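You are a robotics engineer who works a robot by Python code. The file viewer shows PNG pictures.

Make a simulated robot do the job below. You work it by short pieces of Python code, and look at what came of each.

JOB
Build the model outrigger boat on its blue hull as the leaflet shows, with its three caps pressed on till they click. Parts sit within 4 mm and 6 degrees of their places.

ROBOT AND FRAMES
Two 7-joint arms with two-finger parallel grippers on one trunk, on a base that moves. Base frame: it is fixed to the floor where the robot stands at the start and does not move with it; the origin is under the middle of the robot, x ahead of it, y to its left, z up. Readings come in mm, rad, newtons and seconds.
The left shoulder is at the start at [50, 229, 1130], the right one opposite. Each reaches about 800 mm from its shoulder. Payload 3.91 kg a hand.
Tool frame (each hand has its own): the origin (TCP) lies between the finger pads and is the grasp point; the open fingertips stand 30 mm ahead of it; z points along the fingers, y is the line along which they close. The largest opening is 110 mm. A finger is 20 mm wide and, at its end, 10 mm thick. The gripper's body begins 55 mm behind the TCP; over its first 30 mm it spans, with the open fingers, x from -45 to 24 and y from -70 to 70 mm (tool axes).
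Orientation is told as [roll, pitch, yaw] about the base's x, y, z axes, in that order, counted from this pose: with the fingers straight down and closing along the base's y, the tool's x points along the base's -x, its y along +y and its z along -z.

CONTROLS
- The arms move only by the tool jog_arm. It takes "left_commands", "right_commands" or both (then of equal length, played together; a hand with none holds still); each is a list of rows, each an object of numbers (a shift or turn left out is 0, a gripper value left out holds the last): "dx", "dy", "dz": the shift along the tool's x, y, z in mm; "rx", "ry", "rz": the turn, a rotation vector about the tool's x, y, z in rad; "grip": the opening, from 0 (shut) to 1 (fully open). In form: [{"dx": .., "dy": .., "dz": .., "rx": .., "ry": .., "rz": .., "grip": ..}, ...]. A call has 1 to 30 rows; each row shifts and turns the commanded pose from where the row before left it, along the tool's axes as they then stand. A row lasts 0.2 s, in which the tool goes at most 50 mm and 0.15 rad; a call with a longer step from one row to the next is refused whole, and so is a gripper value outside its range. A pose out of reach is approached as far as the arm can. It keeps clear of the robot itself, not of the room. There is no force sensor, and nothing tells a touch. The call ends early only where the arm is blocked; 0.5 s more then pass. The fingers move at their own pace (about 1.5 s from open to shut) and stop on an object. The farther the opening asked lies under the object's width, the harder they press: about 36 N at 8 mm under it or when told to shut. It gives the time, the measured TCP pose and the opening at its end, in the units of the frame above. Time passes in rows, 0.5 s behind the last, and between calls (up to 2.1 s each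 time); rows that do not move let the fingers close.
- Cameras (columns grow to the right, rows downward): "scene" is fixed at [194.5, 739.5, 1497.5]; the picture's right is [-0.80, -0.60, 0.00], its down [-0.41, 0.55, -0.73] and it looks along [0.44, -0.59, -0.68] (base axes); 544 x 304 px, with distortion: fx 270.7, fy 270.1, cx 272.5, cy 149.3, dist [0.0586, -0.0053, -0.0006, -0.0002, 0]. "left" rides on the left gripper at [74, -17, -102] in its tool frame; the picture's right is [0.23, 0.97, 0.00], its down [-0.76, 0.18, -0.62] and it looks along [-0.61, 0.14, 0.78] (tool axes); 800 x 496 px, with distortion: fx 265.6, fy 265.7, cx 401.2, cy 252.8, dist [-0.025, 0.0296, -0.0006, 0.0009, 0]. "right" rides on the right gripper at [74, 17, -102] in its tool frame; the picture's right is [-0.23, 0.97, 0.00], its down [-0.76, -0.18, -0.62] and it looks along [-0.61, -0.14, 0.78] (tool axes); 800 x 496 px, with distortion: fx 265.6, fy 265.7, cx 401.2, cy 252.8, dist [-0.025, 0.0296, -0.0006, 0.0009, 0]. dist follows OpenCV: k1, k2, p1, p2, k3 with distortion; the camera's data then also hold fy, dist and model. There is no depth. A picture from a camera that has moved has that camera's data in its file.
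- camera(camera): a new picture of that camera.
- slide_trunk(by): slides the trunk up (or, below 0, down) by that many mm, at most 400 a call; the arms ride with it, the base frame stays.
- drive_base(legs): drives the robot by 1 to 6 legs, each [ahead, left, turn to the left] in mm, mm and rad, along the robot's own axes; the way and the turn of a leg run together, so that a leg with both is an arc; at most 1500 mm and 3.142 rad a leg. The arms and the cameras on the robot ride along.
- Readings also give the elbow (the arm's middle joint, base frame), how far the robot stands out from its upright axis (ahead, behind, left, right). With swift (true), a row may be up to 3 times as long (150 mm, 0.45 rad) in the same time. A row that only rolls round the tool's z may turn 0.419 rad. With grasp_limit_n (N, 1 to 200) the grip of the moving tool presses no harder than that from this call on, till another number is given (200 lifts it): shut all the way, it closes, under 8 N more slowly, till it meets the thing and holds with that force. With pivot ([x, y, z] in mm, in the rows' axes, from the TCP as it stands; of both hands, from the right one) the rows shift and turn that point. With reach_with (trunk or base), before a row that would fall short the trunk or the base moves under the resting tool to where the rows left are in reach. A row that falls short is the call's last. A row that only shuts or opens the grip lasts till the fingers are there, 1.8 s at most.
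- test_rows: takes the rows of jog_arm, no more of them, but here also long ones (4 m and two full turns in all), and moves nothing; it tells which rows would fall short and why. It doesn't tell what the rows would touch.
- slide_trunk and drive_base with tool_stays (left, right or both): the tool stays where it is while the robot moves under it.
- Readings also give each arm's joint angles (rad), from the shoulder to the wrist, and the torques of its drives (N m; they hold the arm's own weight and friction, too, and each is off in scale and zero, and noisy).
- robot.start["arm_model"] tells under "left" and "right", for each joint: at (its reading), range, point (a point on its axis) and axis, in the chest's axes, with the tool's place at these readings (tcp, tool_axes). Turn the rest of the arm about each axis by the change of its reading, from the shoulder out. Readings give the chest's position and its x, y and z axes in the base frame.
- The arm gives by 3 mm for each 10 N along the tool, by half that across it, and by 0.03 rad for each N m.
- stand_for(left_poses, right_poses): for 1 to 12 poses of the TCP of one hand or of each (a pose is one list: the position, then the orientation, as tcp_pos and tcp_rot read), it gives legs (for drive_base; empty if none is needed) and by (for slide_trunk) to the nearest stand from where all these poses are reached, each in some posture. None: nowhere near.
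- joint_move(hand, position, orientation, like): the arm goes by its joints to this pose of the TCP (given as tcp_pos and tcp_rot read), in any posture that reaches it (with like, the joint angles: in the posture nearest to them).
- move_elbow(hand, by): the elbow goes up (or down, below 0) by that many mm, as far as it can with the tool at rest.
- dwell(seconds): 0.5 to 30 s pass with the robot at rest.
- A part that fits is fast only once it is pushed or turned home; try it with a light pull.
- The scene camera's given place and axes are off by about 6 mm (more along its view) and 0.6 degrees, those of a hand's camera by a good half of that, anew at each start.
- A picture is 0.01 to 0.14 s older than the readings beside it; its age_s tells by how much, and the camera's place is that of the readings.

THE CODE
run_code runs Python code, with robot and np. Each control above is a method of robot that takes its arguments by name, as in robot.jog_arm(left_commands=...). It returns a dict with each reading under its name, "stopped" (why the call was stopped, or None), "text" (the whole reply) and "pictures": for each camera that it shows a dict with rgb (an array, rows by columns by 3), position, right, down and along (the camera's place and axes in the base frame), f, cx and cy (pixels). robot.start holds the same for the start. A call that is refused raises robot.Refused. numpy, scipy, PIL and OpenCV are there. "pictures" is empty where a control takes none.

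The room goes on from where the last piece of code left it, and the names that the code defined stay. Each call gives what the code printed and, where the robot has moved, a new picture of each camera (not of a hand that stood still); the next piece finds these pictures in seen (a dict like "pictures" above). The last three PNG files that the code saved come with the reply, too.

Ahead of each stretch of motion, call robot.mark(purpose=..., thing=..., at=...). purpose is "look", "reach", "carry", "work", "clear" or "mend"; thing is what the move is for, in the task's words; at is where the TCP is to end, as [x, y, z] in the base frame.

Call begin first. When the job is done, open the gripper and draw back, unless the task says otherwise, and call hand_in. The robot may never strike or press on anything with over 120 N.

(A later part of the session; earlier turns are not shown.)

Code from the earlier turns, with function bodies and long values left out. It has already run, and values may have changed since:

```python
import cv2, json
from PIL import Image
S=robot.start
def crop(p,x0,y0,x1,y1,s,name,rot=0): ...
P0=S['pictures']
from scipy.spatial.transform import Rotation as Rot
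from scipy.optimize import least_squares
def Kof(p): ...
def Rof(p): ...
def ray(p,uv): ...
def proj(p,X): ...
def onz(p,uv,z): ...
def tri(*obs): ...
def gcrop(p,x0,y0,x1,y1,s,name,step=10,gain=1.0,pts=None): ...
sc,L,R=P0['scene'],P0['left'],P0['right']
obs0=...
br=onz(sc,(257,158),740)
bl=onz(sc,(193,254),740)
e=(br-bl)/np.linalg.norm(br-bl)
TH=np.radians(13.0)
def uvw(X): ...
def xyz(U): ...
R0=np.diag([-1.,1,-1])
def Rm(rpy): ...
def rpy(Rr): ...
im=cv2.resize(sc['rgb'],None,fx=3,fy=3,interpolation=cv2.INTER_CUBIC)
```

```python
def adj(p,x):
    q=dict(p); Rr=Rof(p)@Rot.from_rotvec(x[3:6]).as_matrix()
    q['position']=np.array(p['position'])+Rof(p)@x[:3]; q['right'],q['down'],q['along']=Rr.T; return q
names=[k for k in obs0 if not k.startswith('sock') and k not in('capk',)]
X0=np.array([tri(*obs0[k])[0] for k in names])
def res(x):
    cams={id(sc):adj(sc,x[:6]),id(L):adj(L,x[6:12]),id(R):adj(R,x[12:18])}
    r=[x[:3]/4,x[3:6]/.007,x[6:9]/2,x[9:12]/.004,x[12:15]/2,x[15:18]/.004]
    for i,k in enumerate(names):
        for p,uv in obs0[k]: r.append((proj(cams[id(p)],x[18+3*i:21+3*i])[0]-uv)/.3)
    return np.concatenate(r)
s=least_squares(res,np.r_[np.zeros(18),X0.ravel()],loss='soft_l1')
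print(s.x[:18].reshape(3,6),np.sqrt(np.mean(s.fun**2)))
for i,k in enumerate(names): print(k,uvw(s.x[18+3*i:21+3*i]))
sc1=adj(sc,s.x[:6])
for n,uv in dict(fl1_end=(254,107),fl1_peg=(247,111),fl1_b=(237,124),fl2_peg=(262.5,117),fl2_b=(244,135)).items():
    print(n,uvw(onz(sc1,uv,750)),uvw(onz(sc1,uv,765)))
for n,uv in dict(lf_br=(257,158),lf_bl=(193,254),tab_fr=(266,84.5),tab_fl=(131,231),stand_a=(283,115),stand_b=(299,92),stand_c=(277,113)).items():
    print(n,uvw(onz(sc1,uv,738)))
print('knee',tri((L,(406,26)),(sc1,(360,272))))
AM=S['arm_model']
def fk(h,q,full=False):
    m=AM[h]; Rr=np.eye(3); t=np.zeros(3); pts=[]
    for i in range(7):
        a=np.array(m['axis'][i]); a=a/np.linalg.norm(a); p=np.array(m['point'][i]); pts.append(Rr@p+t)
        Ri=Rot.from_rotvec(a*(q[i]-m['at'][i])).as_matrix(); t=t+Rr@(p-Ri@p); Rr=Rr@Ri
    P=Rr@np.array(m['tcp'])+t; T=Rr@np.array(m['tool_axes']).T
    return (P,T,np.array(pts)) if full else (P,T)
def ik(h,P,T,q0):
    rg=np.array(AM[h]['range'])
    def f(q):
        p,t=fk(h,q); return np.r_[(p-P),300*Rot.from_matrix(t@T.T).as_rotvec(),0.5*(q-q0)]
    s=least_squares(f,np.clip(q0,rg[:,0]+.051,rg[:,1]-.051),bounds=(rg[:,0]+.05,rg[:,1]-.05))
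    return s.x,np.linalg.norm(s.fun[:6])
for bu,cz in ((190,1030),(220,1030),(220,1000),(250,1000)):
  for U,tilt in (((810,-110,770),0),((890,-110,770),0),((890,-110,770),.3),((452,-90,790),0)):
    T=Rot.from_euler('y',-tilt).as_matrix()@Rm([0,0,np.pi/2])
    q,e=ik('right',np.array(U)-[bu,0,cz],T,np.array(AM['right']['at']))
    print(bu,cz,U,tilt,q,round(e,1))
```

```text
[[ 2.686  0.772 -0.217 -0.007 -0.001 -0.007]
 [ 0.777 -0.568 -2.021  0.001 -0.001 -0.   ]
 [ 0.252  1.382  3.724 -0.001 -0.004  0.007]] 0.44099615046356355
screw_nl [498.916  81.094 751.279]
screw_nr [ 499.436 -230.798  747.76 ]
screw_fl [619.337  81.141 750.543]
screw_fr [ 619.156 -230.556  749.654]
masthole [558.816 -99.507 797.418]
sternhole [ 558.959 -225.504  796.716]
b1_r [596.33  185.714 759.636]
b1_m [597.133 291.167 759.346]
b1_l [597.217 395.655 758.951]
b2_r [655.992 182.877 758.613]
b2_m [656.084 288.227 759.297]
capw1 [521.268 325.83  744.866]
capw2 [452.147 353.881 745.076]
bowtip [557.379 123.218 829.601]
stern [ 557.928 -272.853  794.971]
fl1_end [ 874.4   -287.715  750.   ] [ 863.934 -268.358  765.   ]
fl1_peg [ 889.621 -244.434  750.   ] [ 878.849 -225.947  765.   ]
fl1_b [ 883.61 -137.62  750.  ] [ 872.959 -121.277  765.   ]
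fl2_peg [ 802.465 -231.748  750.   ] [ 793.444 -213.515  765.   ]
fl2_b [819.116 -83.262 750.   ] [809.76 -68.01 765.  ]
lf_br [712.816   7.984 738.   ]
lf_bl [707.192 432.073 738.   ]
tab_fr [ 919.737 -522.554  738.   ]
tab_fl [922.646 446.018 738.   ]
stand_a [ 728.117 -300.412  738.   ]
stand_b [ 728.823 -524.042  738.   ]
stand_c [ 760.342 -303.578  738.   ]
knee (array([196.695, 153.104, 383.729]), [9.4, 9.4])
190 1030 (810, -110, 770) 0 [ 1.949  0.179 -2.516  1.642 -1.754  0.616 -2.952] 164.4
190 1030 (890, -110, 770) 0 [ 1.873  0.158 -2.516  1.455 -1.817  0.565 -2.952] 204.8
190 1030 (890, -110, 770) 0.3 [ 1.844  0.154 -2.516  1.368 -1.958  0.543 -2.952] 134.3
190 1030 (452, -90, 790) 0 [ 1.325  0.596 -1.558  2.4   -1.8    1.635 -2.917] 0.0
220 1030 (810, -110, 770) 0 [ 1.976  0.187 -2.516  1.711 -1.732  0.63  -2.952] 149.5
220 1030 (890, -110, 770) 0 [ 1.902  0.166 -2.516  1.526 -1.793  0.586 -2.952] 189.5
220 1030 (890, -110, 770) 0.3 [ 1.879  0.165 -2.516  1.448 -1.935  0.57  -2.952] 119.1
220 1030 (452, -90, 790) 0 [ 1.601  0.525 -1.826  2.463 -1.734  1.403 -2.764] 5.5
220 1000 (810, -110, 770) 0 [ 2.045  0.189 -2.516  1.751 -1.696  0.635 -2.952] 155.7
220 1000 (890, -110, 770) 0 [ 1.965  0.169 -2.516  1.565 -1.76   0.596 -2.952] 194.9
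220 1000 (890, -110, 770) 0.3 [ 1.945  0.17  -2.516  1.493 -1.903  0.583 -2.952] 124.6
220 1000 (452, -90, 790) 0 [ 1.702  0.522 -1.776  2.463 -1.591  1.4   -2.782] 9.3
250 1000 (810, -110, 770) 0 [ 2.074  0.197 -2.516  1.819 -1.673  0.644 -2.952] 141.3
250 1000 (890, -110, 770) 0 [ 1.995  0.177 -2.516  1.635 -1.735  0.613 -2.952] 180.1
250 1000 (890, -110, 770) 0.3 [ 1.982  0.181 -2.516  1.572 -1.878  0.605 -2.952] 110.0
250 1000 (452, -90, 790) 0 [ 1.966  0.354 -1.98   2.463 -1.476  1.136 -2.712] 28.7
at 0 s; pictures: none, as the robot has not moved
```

```python
def Tt(yaw,tilt=0,side=0):
    # orientation in table frame: yaw about z, then lean so that the fingers point forward (+u) by tilt, to the left (+v) by side
    return Rot.from_euler('x',side).as_matrix()@Rot.from_euler('y',-tilt).as_matrix()@Rm([0,0,yaw])
def ikpath(h,P,T,q0=None,n=8):
    q=np.array(AM[h]['at']) if q0 is None else q0
    p0,t0=fk(h,q); rv=Rot.from_matrix(T@t0.T).as_rotvec()
    for a in np.linspace(0,1,n+1)[1:]:
        q,e=ik(h,p0+(P-p0)*a,Rot.from_rotvec(rv*a).as_matrix()@t0,q)
    return q,e
H=np.pi/2
for bu,bv,cz in ((200,0,1030),(230,0,1030),(230,40,1060)):
  print(bu,bv,cz)
  for h,U,yaw,tilt in (('right',(800,-130,770),-H,0),('right',(885,-130,770),-H,0),('right',(885,-130,770),-H,.3),('right',(455,-75,790),-H,0),('right',(663,-75,790),-H,0),
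        ('right',(745,-420,900),0,0),('right',(559,-100,1000),0,0),('left',(597,291,765),H,0),('left',(597,291,765),-H,0),('left',(559,-10,820),0,0),('left',(559,-160,820),0,0),('left',(452,354,765),0,0),('left',(559,-100,1050),0,0)):
    q,e=ikpath(h,np.array(U)-[bu,bv,cz],Tt(yaw,tilt))
    print(' ',h,U,round(yaw,1),tilt,q,round(e,1))
```

```text
200 0 1030
  right (800, -130, 770) -1.6 0 [ 1.356  0.272 -1.372  0.93  -1.82   1.557 -0.932] 0.0
  right (885, -130, 770) -1.6 0 [ 1.445 -0.091 -1.359  0.131 -1.812  1.423 -1.351] 29.8
  right (885, -130, 770) -1.6 0.3 [ 1.357  0.131 -1.314  0.628 -2.021  1.266 -1.07 ] 0.0
  right (455, -75, 790) -1.6 0 [ 1.255  0.527 -1.504  2.39  -1.826  1.705  0.266] 0.0
  right (663, -75, 790) -1.6 0 [ 1.314  0.442 -1.393  1.649 -1.798  1.652 -0.394] 0.0
  right (745, -420, 900) 0 0 [ 1.527  0.916 -1.28   1.149 -1.702  1.792 -2.927] 0.0
  right (559, -100, 1000) 0 0 [ 1.694  0.544 -1.162  1.968 -1.273  1.957 -1.637] 0.0
  left (597, 291, 765) 1.6 0 [ 1.617  1.139 -1.879  2.012  1.473 -1.322  2.453] 0.0
  left (597, 291, 765) -1.6 0 [ 1.519  1.149 -1.762  2.012  1.448 -1.365 -0.693] 0.0
  left (559, -10, 820) 0 0 [ 1.693  0.247 -1.756  1.884  1.637 -1.387  1.62 ] 0.0
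  left (559, -160, 820) 0 0 [ 1.691 -0.241 -1.755  1.373  1.73  -1.386  1.589] 0.0
  left (452, 354, 765) 0 0 [ 1.083  1.706 -1.447  2.434  1.333 -1.29   0.766] 0.0
  left (559, -100, 1050) 0 0 [ 2.107 -0.052 -1.497  1.37   2.091 -1.709  1.479] 0.0
230 0 1030
  right (800, -130, 770) -1.6 0 [ 1.328  0.367 -1.37   1.148 -1.822  1.578 -0.814] 0.0
  right (885, -130, 770) -1.6 0 [ 1.441 -0.098 -1.351  0.131 -1.818  1.464 -1.343] 4.9
  right (885, -130, 770) -1.6 0.3 [ 1.316  0.266 -1.317  0.93  -2.058  1.328 -0.916] 0.0
  right (455, -75, 790) -1.6 0 [ 1.384  0.487 -1.645  2.463 -1.797  1.6    0.409] 2.0
  right (663, -75, 790) -1.6 0 [ 1.3    0.479 -1.399  1.777 -1.797  1.662 -0.305] 0.0
  right (745, -420, 900) 0 0 [ 1.495  1.019 -1.255  1.321 -1.674  1.804 -2.857] 0.0
  right (559, -100, 1000) 0 0 [ 1.697  0.554 -1.135  2.068 -1.217  1.95  -1.536] 0.0
  left (597, 291, 765) 1.6 0 [ 1.62   1.209 -1.893  2.126  1.437 -1.327  2.502] 0.0
  left (597, 291, 765) -1.6 0 [ 1.517  1.219 -1.775  2.126  1.418 -1.365 -0.645] 0.0
  left (559, -10, 820) 0 0 [ 1.705  0.242 -1.76   1.981  1.629 -1.375  1.721] 0.0
  left (559, -160, 820) 0 0 [ 1.71  -0.245 -1.757  1.471  1.73  -1.368  1.687] 0.0
  left (452, 354, 765) 0 0 [-0.045  2.029 -0.577  2.463  1.419 -0.833  0.814] 13.2
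  left (559, -100, 1050) 0 0 [ 2.134 -0.039 -1.48   1.468  2.127 -1.682  1.565] 0.0
230 40 1060
  right (800, -130, 770) -1.6 0 [ 1.267  0.446 -1.359  1.156 -1.852  1.53  -0.884] 0.0
  right (885, -130, 770) -1.6 0 [ 1.392 -0.033 -1.34   0.131 -1.829  1.417 -1.408] 4.0
  right (885, -130, 770) -1.6 0.3 [ 1.257  0.339 -1.302  0.935 -2.069  1.27  -0.978] 0.0
  right (455, -75, 790) -1.6 0 [ 2.218  0.085 -2.516  2.463 -1.722  0.546  0.546] 14.7
  right (663, -75, 790) -1.6 0 [ 1.22   0.593 -1.391  1.813 -1.857  1.619 -0.384] 0.0
  right (745, -420, 900) 0 0 [ 1.623  1.074 -1.552  1.256 -1.571  1.638 -2.952] 3.6
  right (559, -100, 1000) 0 0 [ 1.611  0.71  -1.132  2.17  -1.269  1.932 -1.619] 0.0
  left (597, 291, 765) 1.6 0 [ 1.545  1.073 -1.915  2.114  1.364 -1.266  2.646] 0.0
  left (597, 291, 765) -1.6 0 [ 1.473  1.083 -1.83   2.114  1.347 -1.302 -0.503] 0.0
  left (559, -10, 820) 0 0 [ 1.648  0.101 -1.801  1.856  1.583 -1.336  1.745] 0.0
  left (559, -160, 820) 0 0 [ 1.394 -0.351 -1.571  1.288  1.394 -1.578  1.639] 2.4
  left (452, 354, 765) 0 0 [-0.39   0.778  0.201  2.463  0.897 -1.957  0.523] 19.3
  left (559, -100, 1050) 0 0 [ 2.089 -0.164 -1.512  1.378  2.078 -1.636  1.574] 0.0
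at 0 s; pictures: none, as the robot has not moved
```

```python
LOG=[]
def show(r):
    for h in ('left','right'):
        print(h,'uvz',uvw(r[h+'_tcp_pos']).round(1),'rot',np.array(r[h+'_tcp_rot']),'w',r[h+'_gripper_width'],'q',np.array(r[h+'_joint angles']))
    print('t',r['t'],'stopped',r['stopped'],'base',r['robot x, y, heading'],'chest',r['chest position'])
robot.mark(purpose='reach',thing='floats',at=list(xyz([548,-99,1105])))
last=robot.drive_base(legs=[[210,24,0.228]])
show(last); print(last['text'])
```

```text
left uvz [ 518.6  164.  1114.8] rot [-0.002  0.002  0.224] w 110.0 q [ 2.061  0.86  -1.457  2.171  2.119 -1.772  1.389]
right uvz [ 545.6  -99.7 1104.1] rot [0.002 0.    0.222] w 109.9 q [ 1.646  0.522 -1.073  2.03  -1.251  2.011 -1.545]
t 1.9 stopped None base [201.2, 45.3, 0.221] chest [202.4, 45.3, 1130.2]
t: 1.9
left_tcp_pos: [468.4, 276.5, 1114.8]
left_tcp_rot: [-0.002, 0.002, 0.224]
left_gripper_width: 110.0
left_joint angles: [2.061, 0.86, -1.457, 2.171, 2.119, -1.772, 1.389]
left_joint torques: [10.21, -3.45, 6.89, -4.17, 0.03, 0.17, -0.04]
left_elbow: [337.4, 538.5, 1233.6]
right_tcp_pos: [554.0, 25.6, 1104.1]
right_tcp_rot: [0.002, 0.0, 0.222]
right_gripper_width: 109.9
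right_joint angles: [1.646, 0.522, -1.073, 2.03, -1.251, 2.011, -1.545]
right_joint torques: [10.45, 0.67, 6.28, -1.56, -0.21, 0.01, -0.02]
right_elbow: [600.8, -241.3, 1159.1]
trunk travel left (down, up): [-350.0, 153.0]
robot x, y, heading: [201.2, 45.3, 0.221]
stands out: [395.0, 295.0, 512.0, 436.0]
chest position: [202.4, 45.3, 1130.2]
chest axes: [[0.9756, 0.2197, -0.0005], [-0.2197, 0.9756, -0.0001], [0.0004, 0.0002, 1.0]]
at 2 s; pictures: scene, right, left
```

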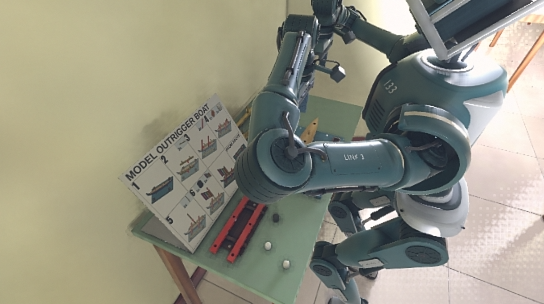

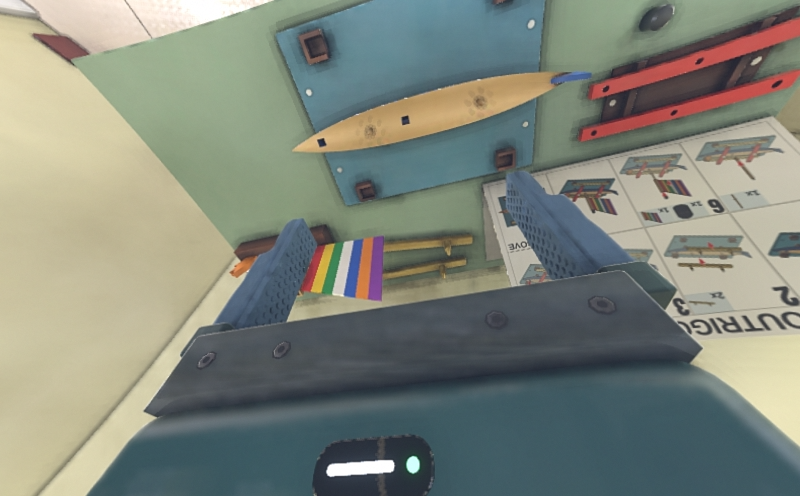

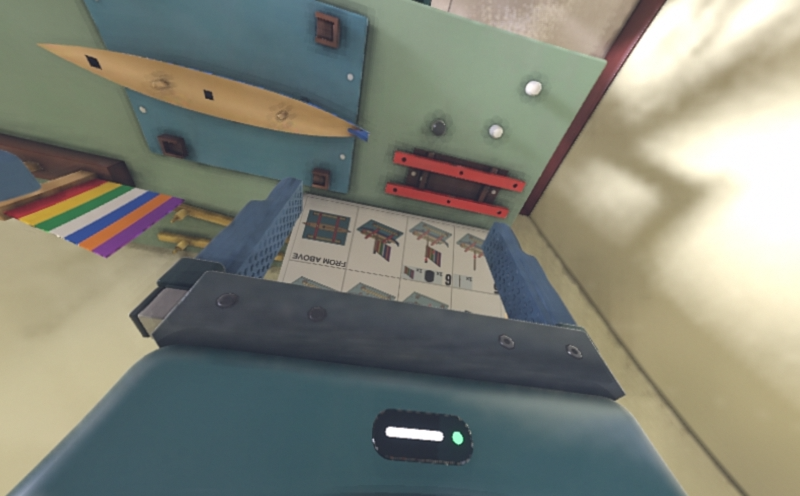

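```python
P1=dict(seen)
crop(P1['right'],490,110,800,345,5,'a.png',2)
gcrop(P1['right'],220,200,500,320,6,'b.png',20)
gcrop(P1['left'],0,120,260,280,6,'c.png',20)
print(P1['left'].keys())
```

```text
dict_keys(['position', 'right', 'down', 'along', 'f', 'cx', 'cy', 'fy', 'dist', 'model', 'age_s', 'rgb'])
at 2 s; pictures: a.png, b.png, c.png
```

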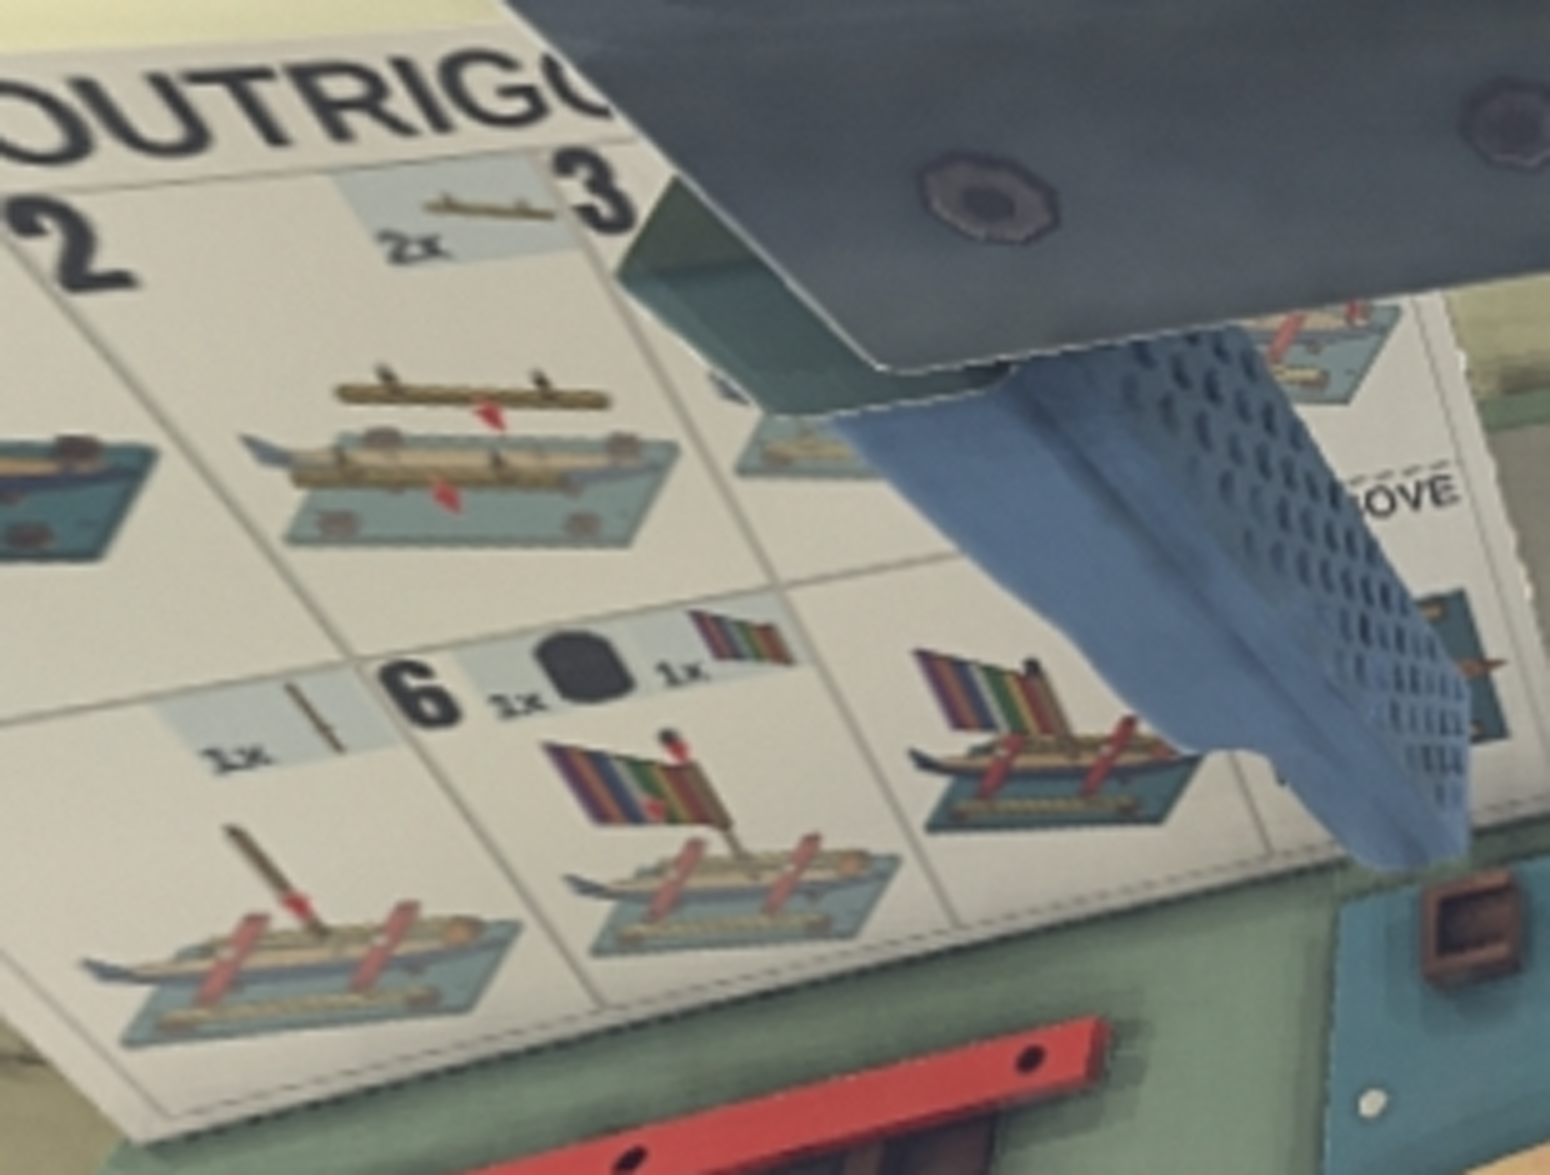

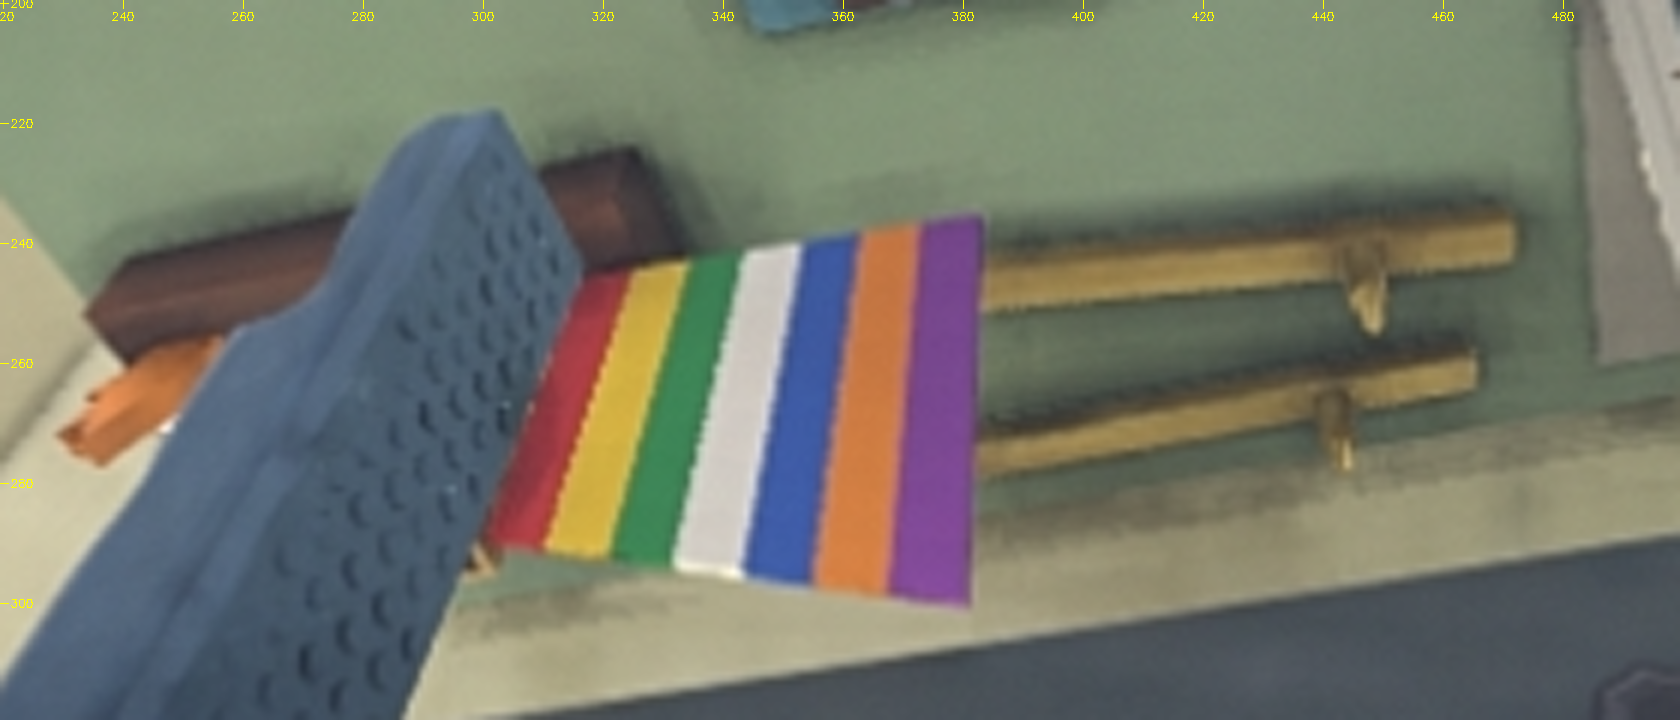

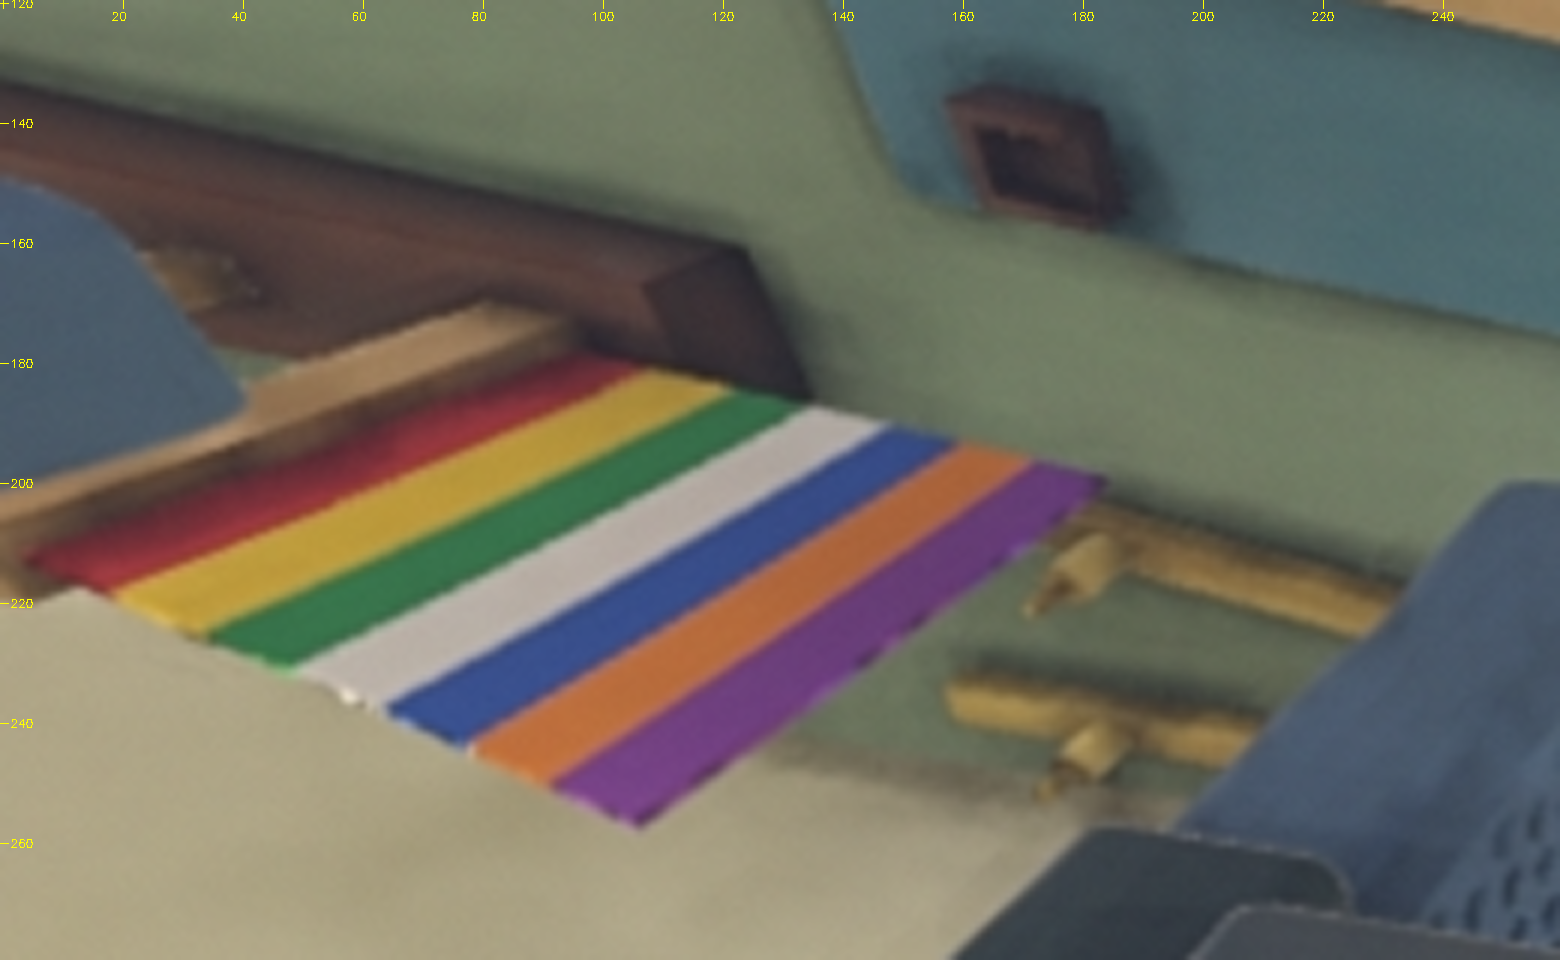

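```python
gcrop(P1['right'],270,0,550,215,6,'a.png',20)
gcrop(P1['left'],30,0,380,200,5,'b.png',20)
crop(P1['left'],270,185,520,320,7,'c.png',2)
```

```text
at 2 s; pictures: a.png, b.png, c.png
```

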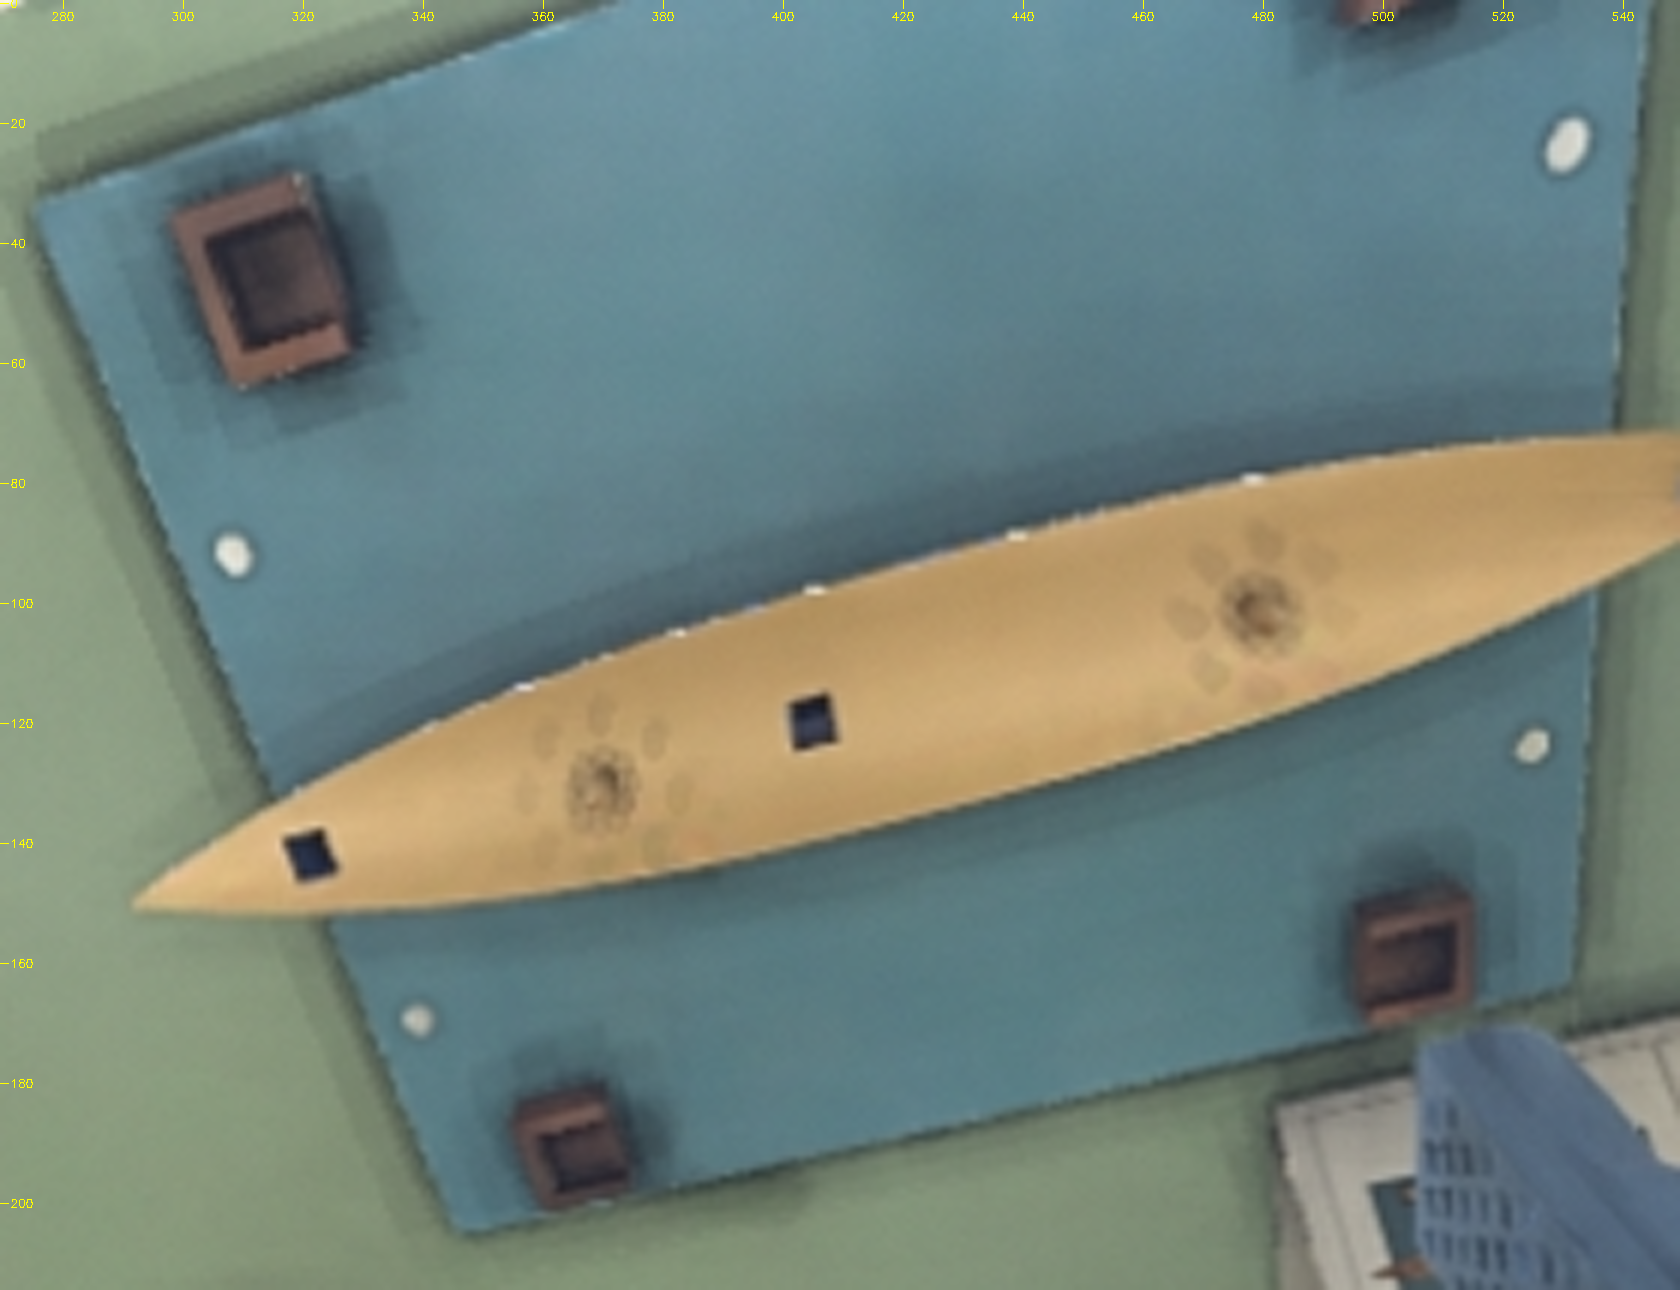

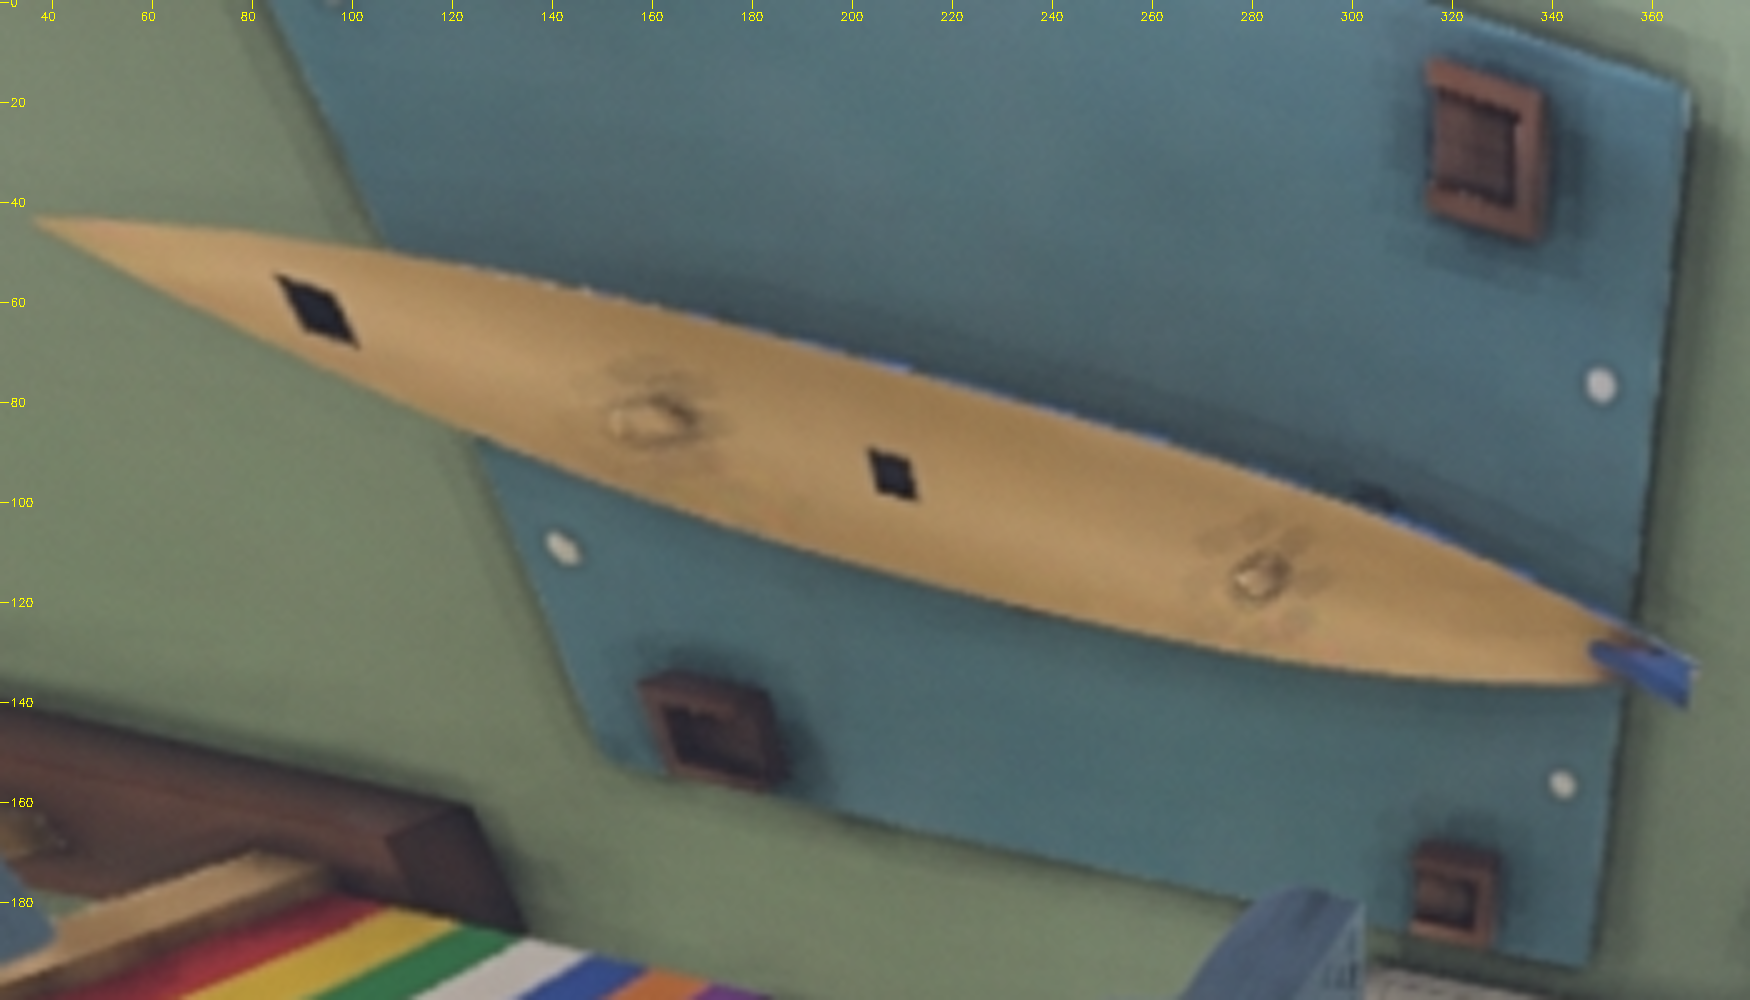

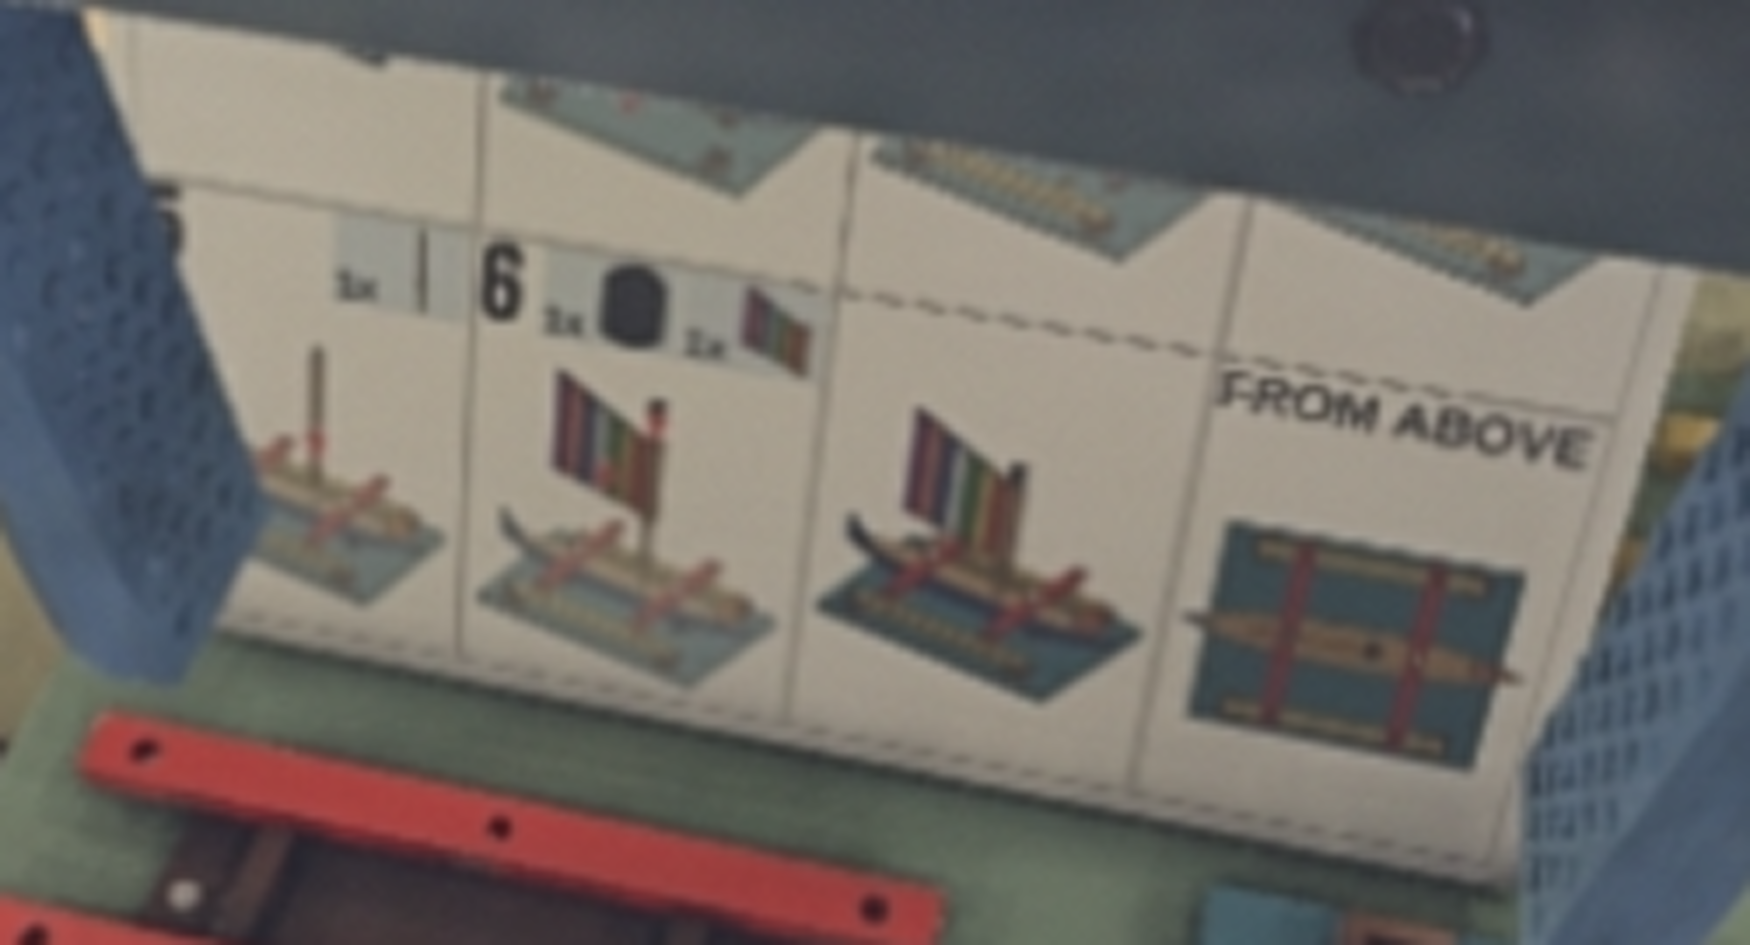

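```python
gcrop(P1['right'],560,0,800,150,7,'a.png',20)
gcrop(P1['left'],370,70,560,230,8,'b.png',20)
```

```text
at 2 s; pictures: a.png, b.png
```

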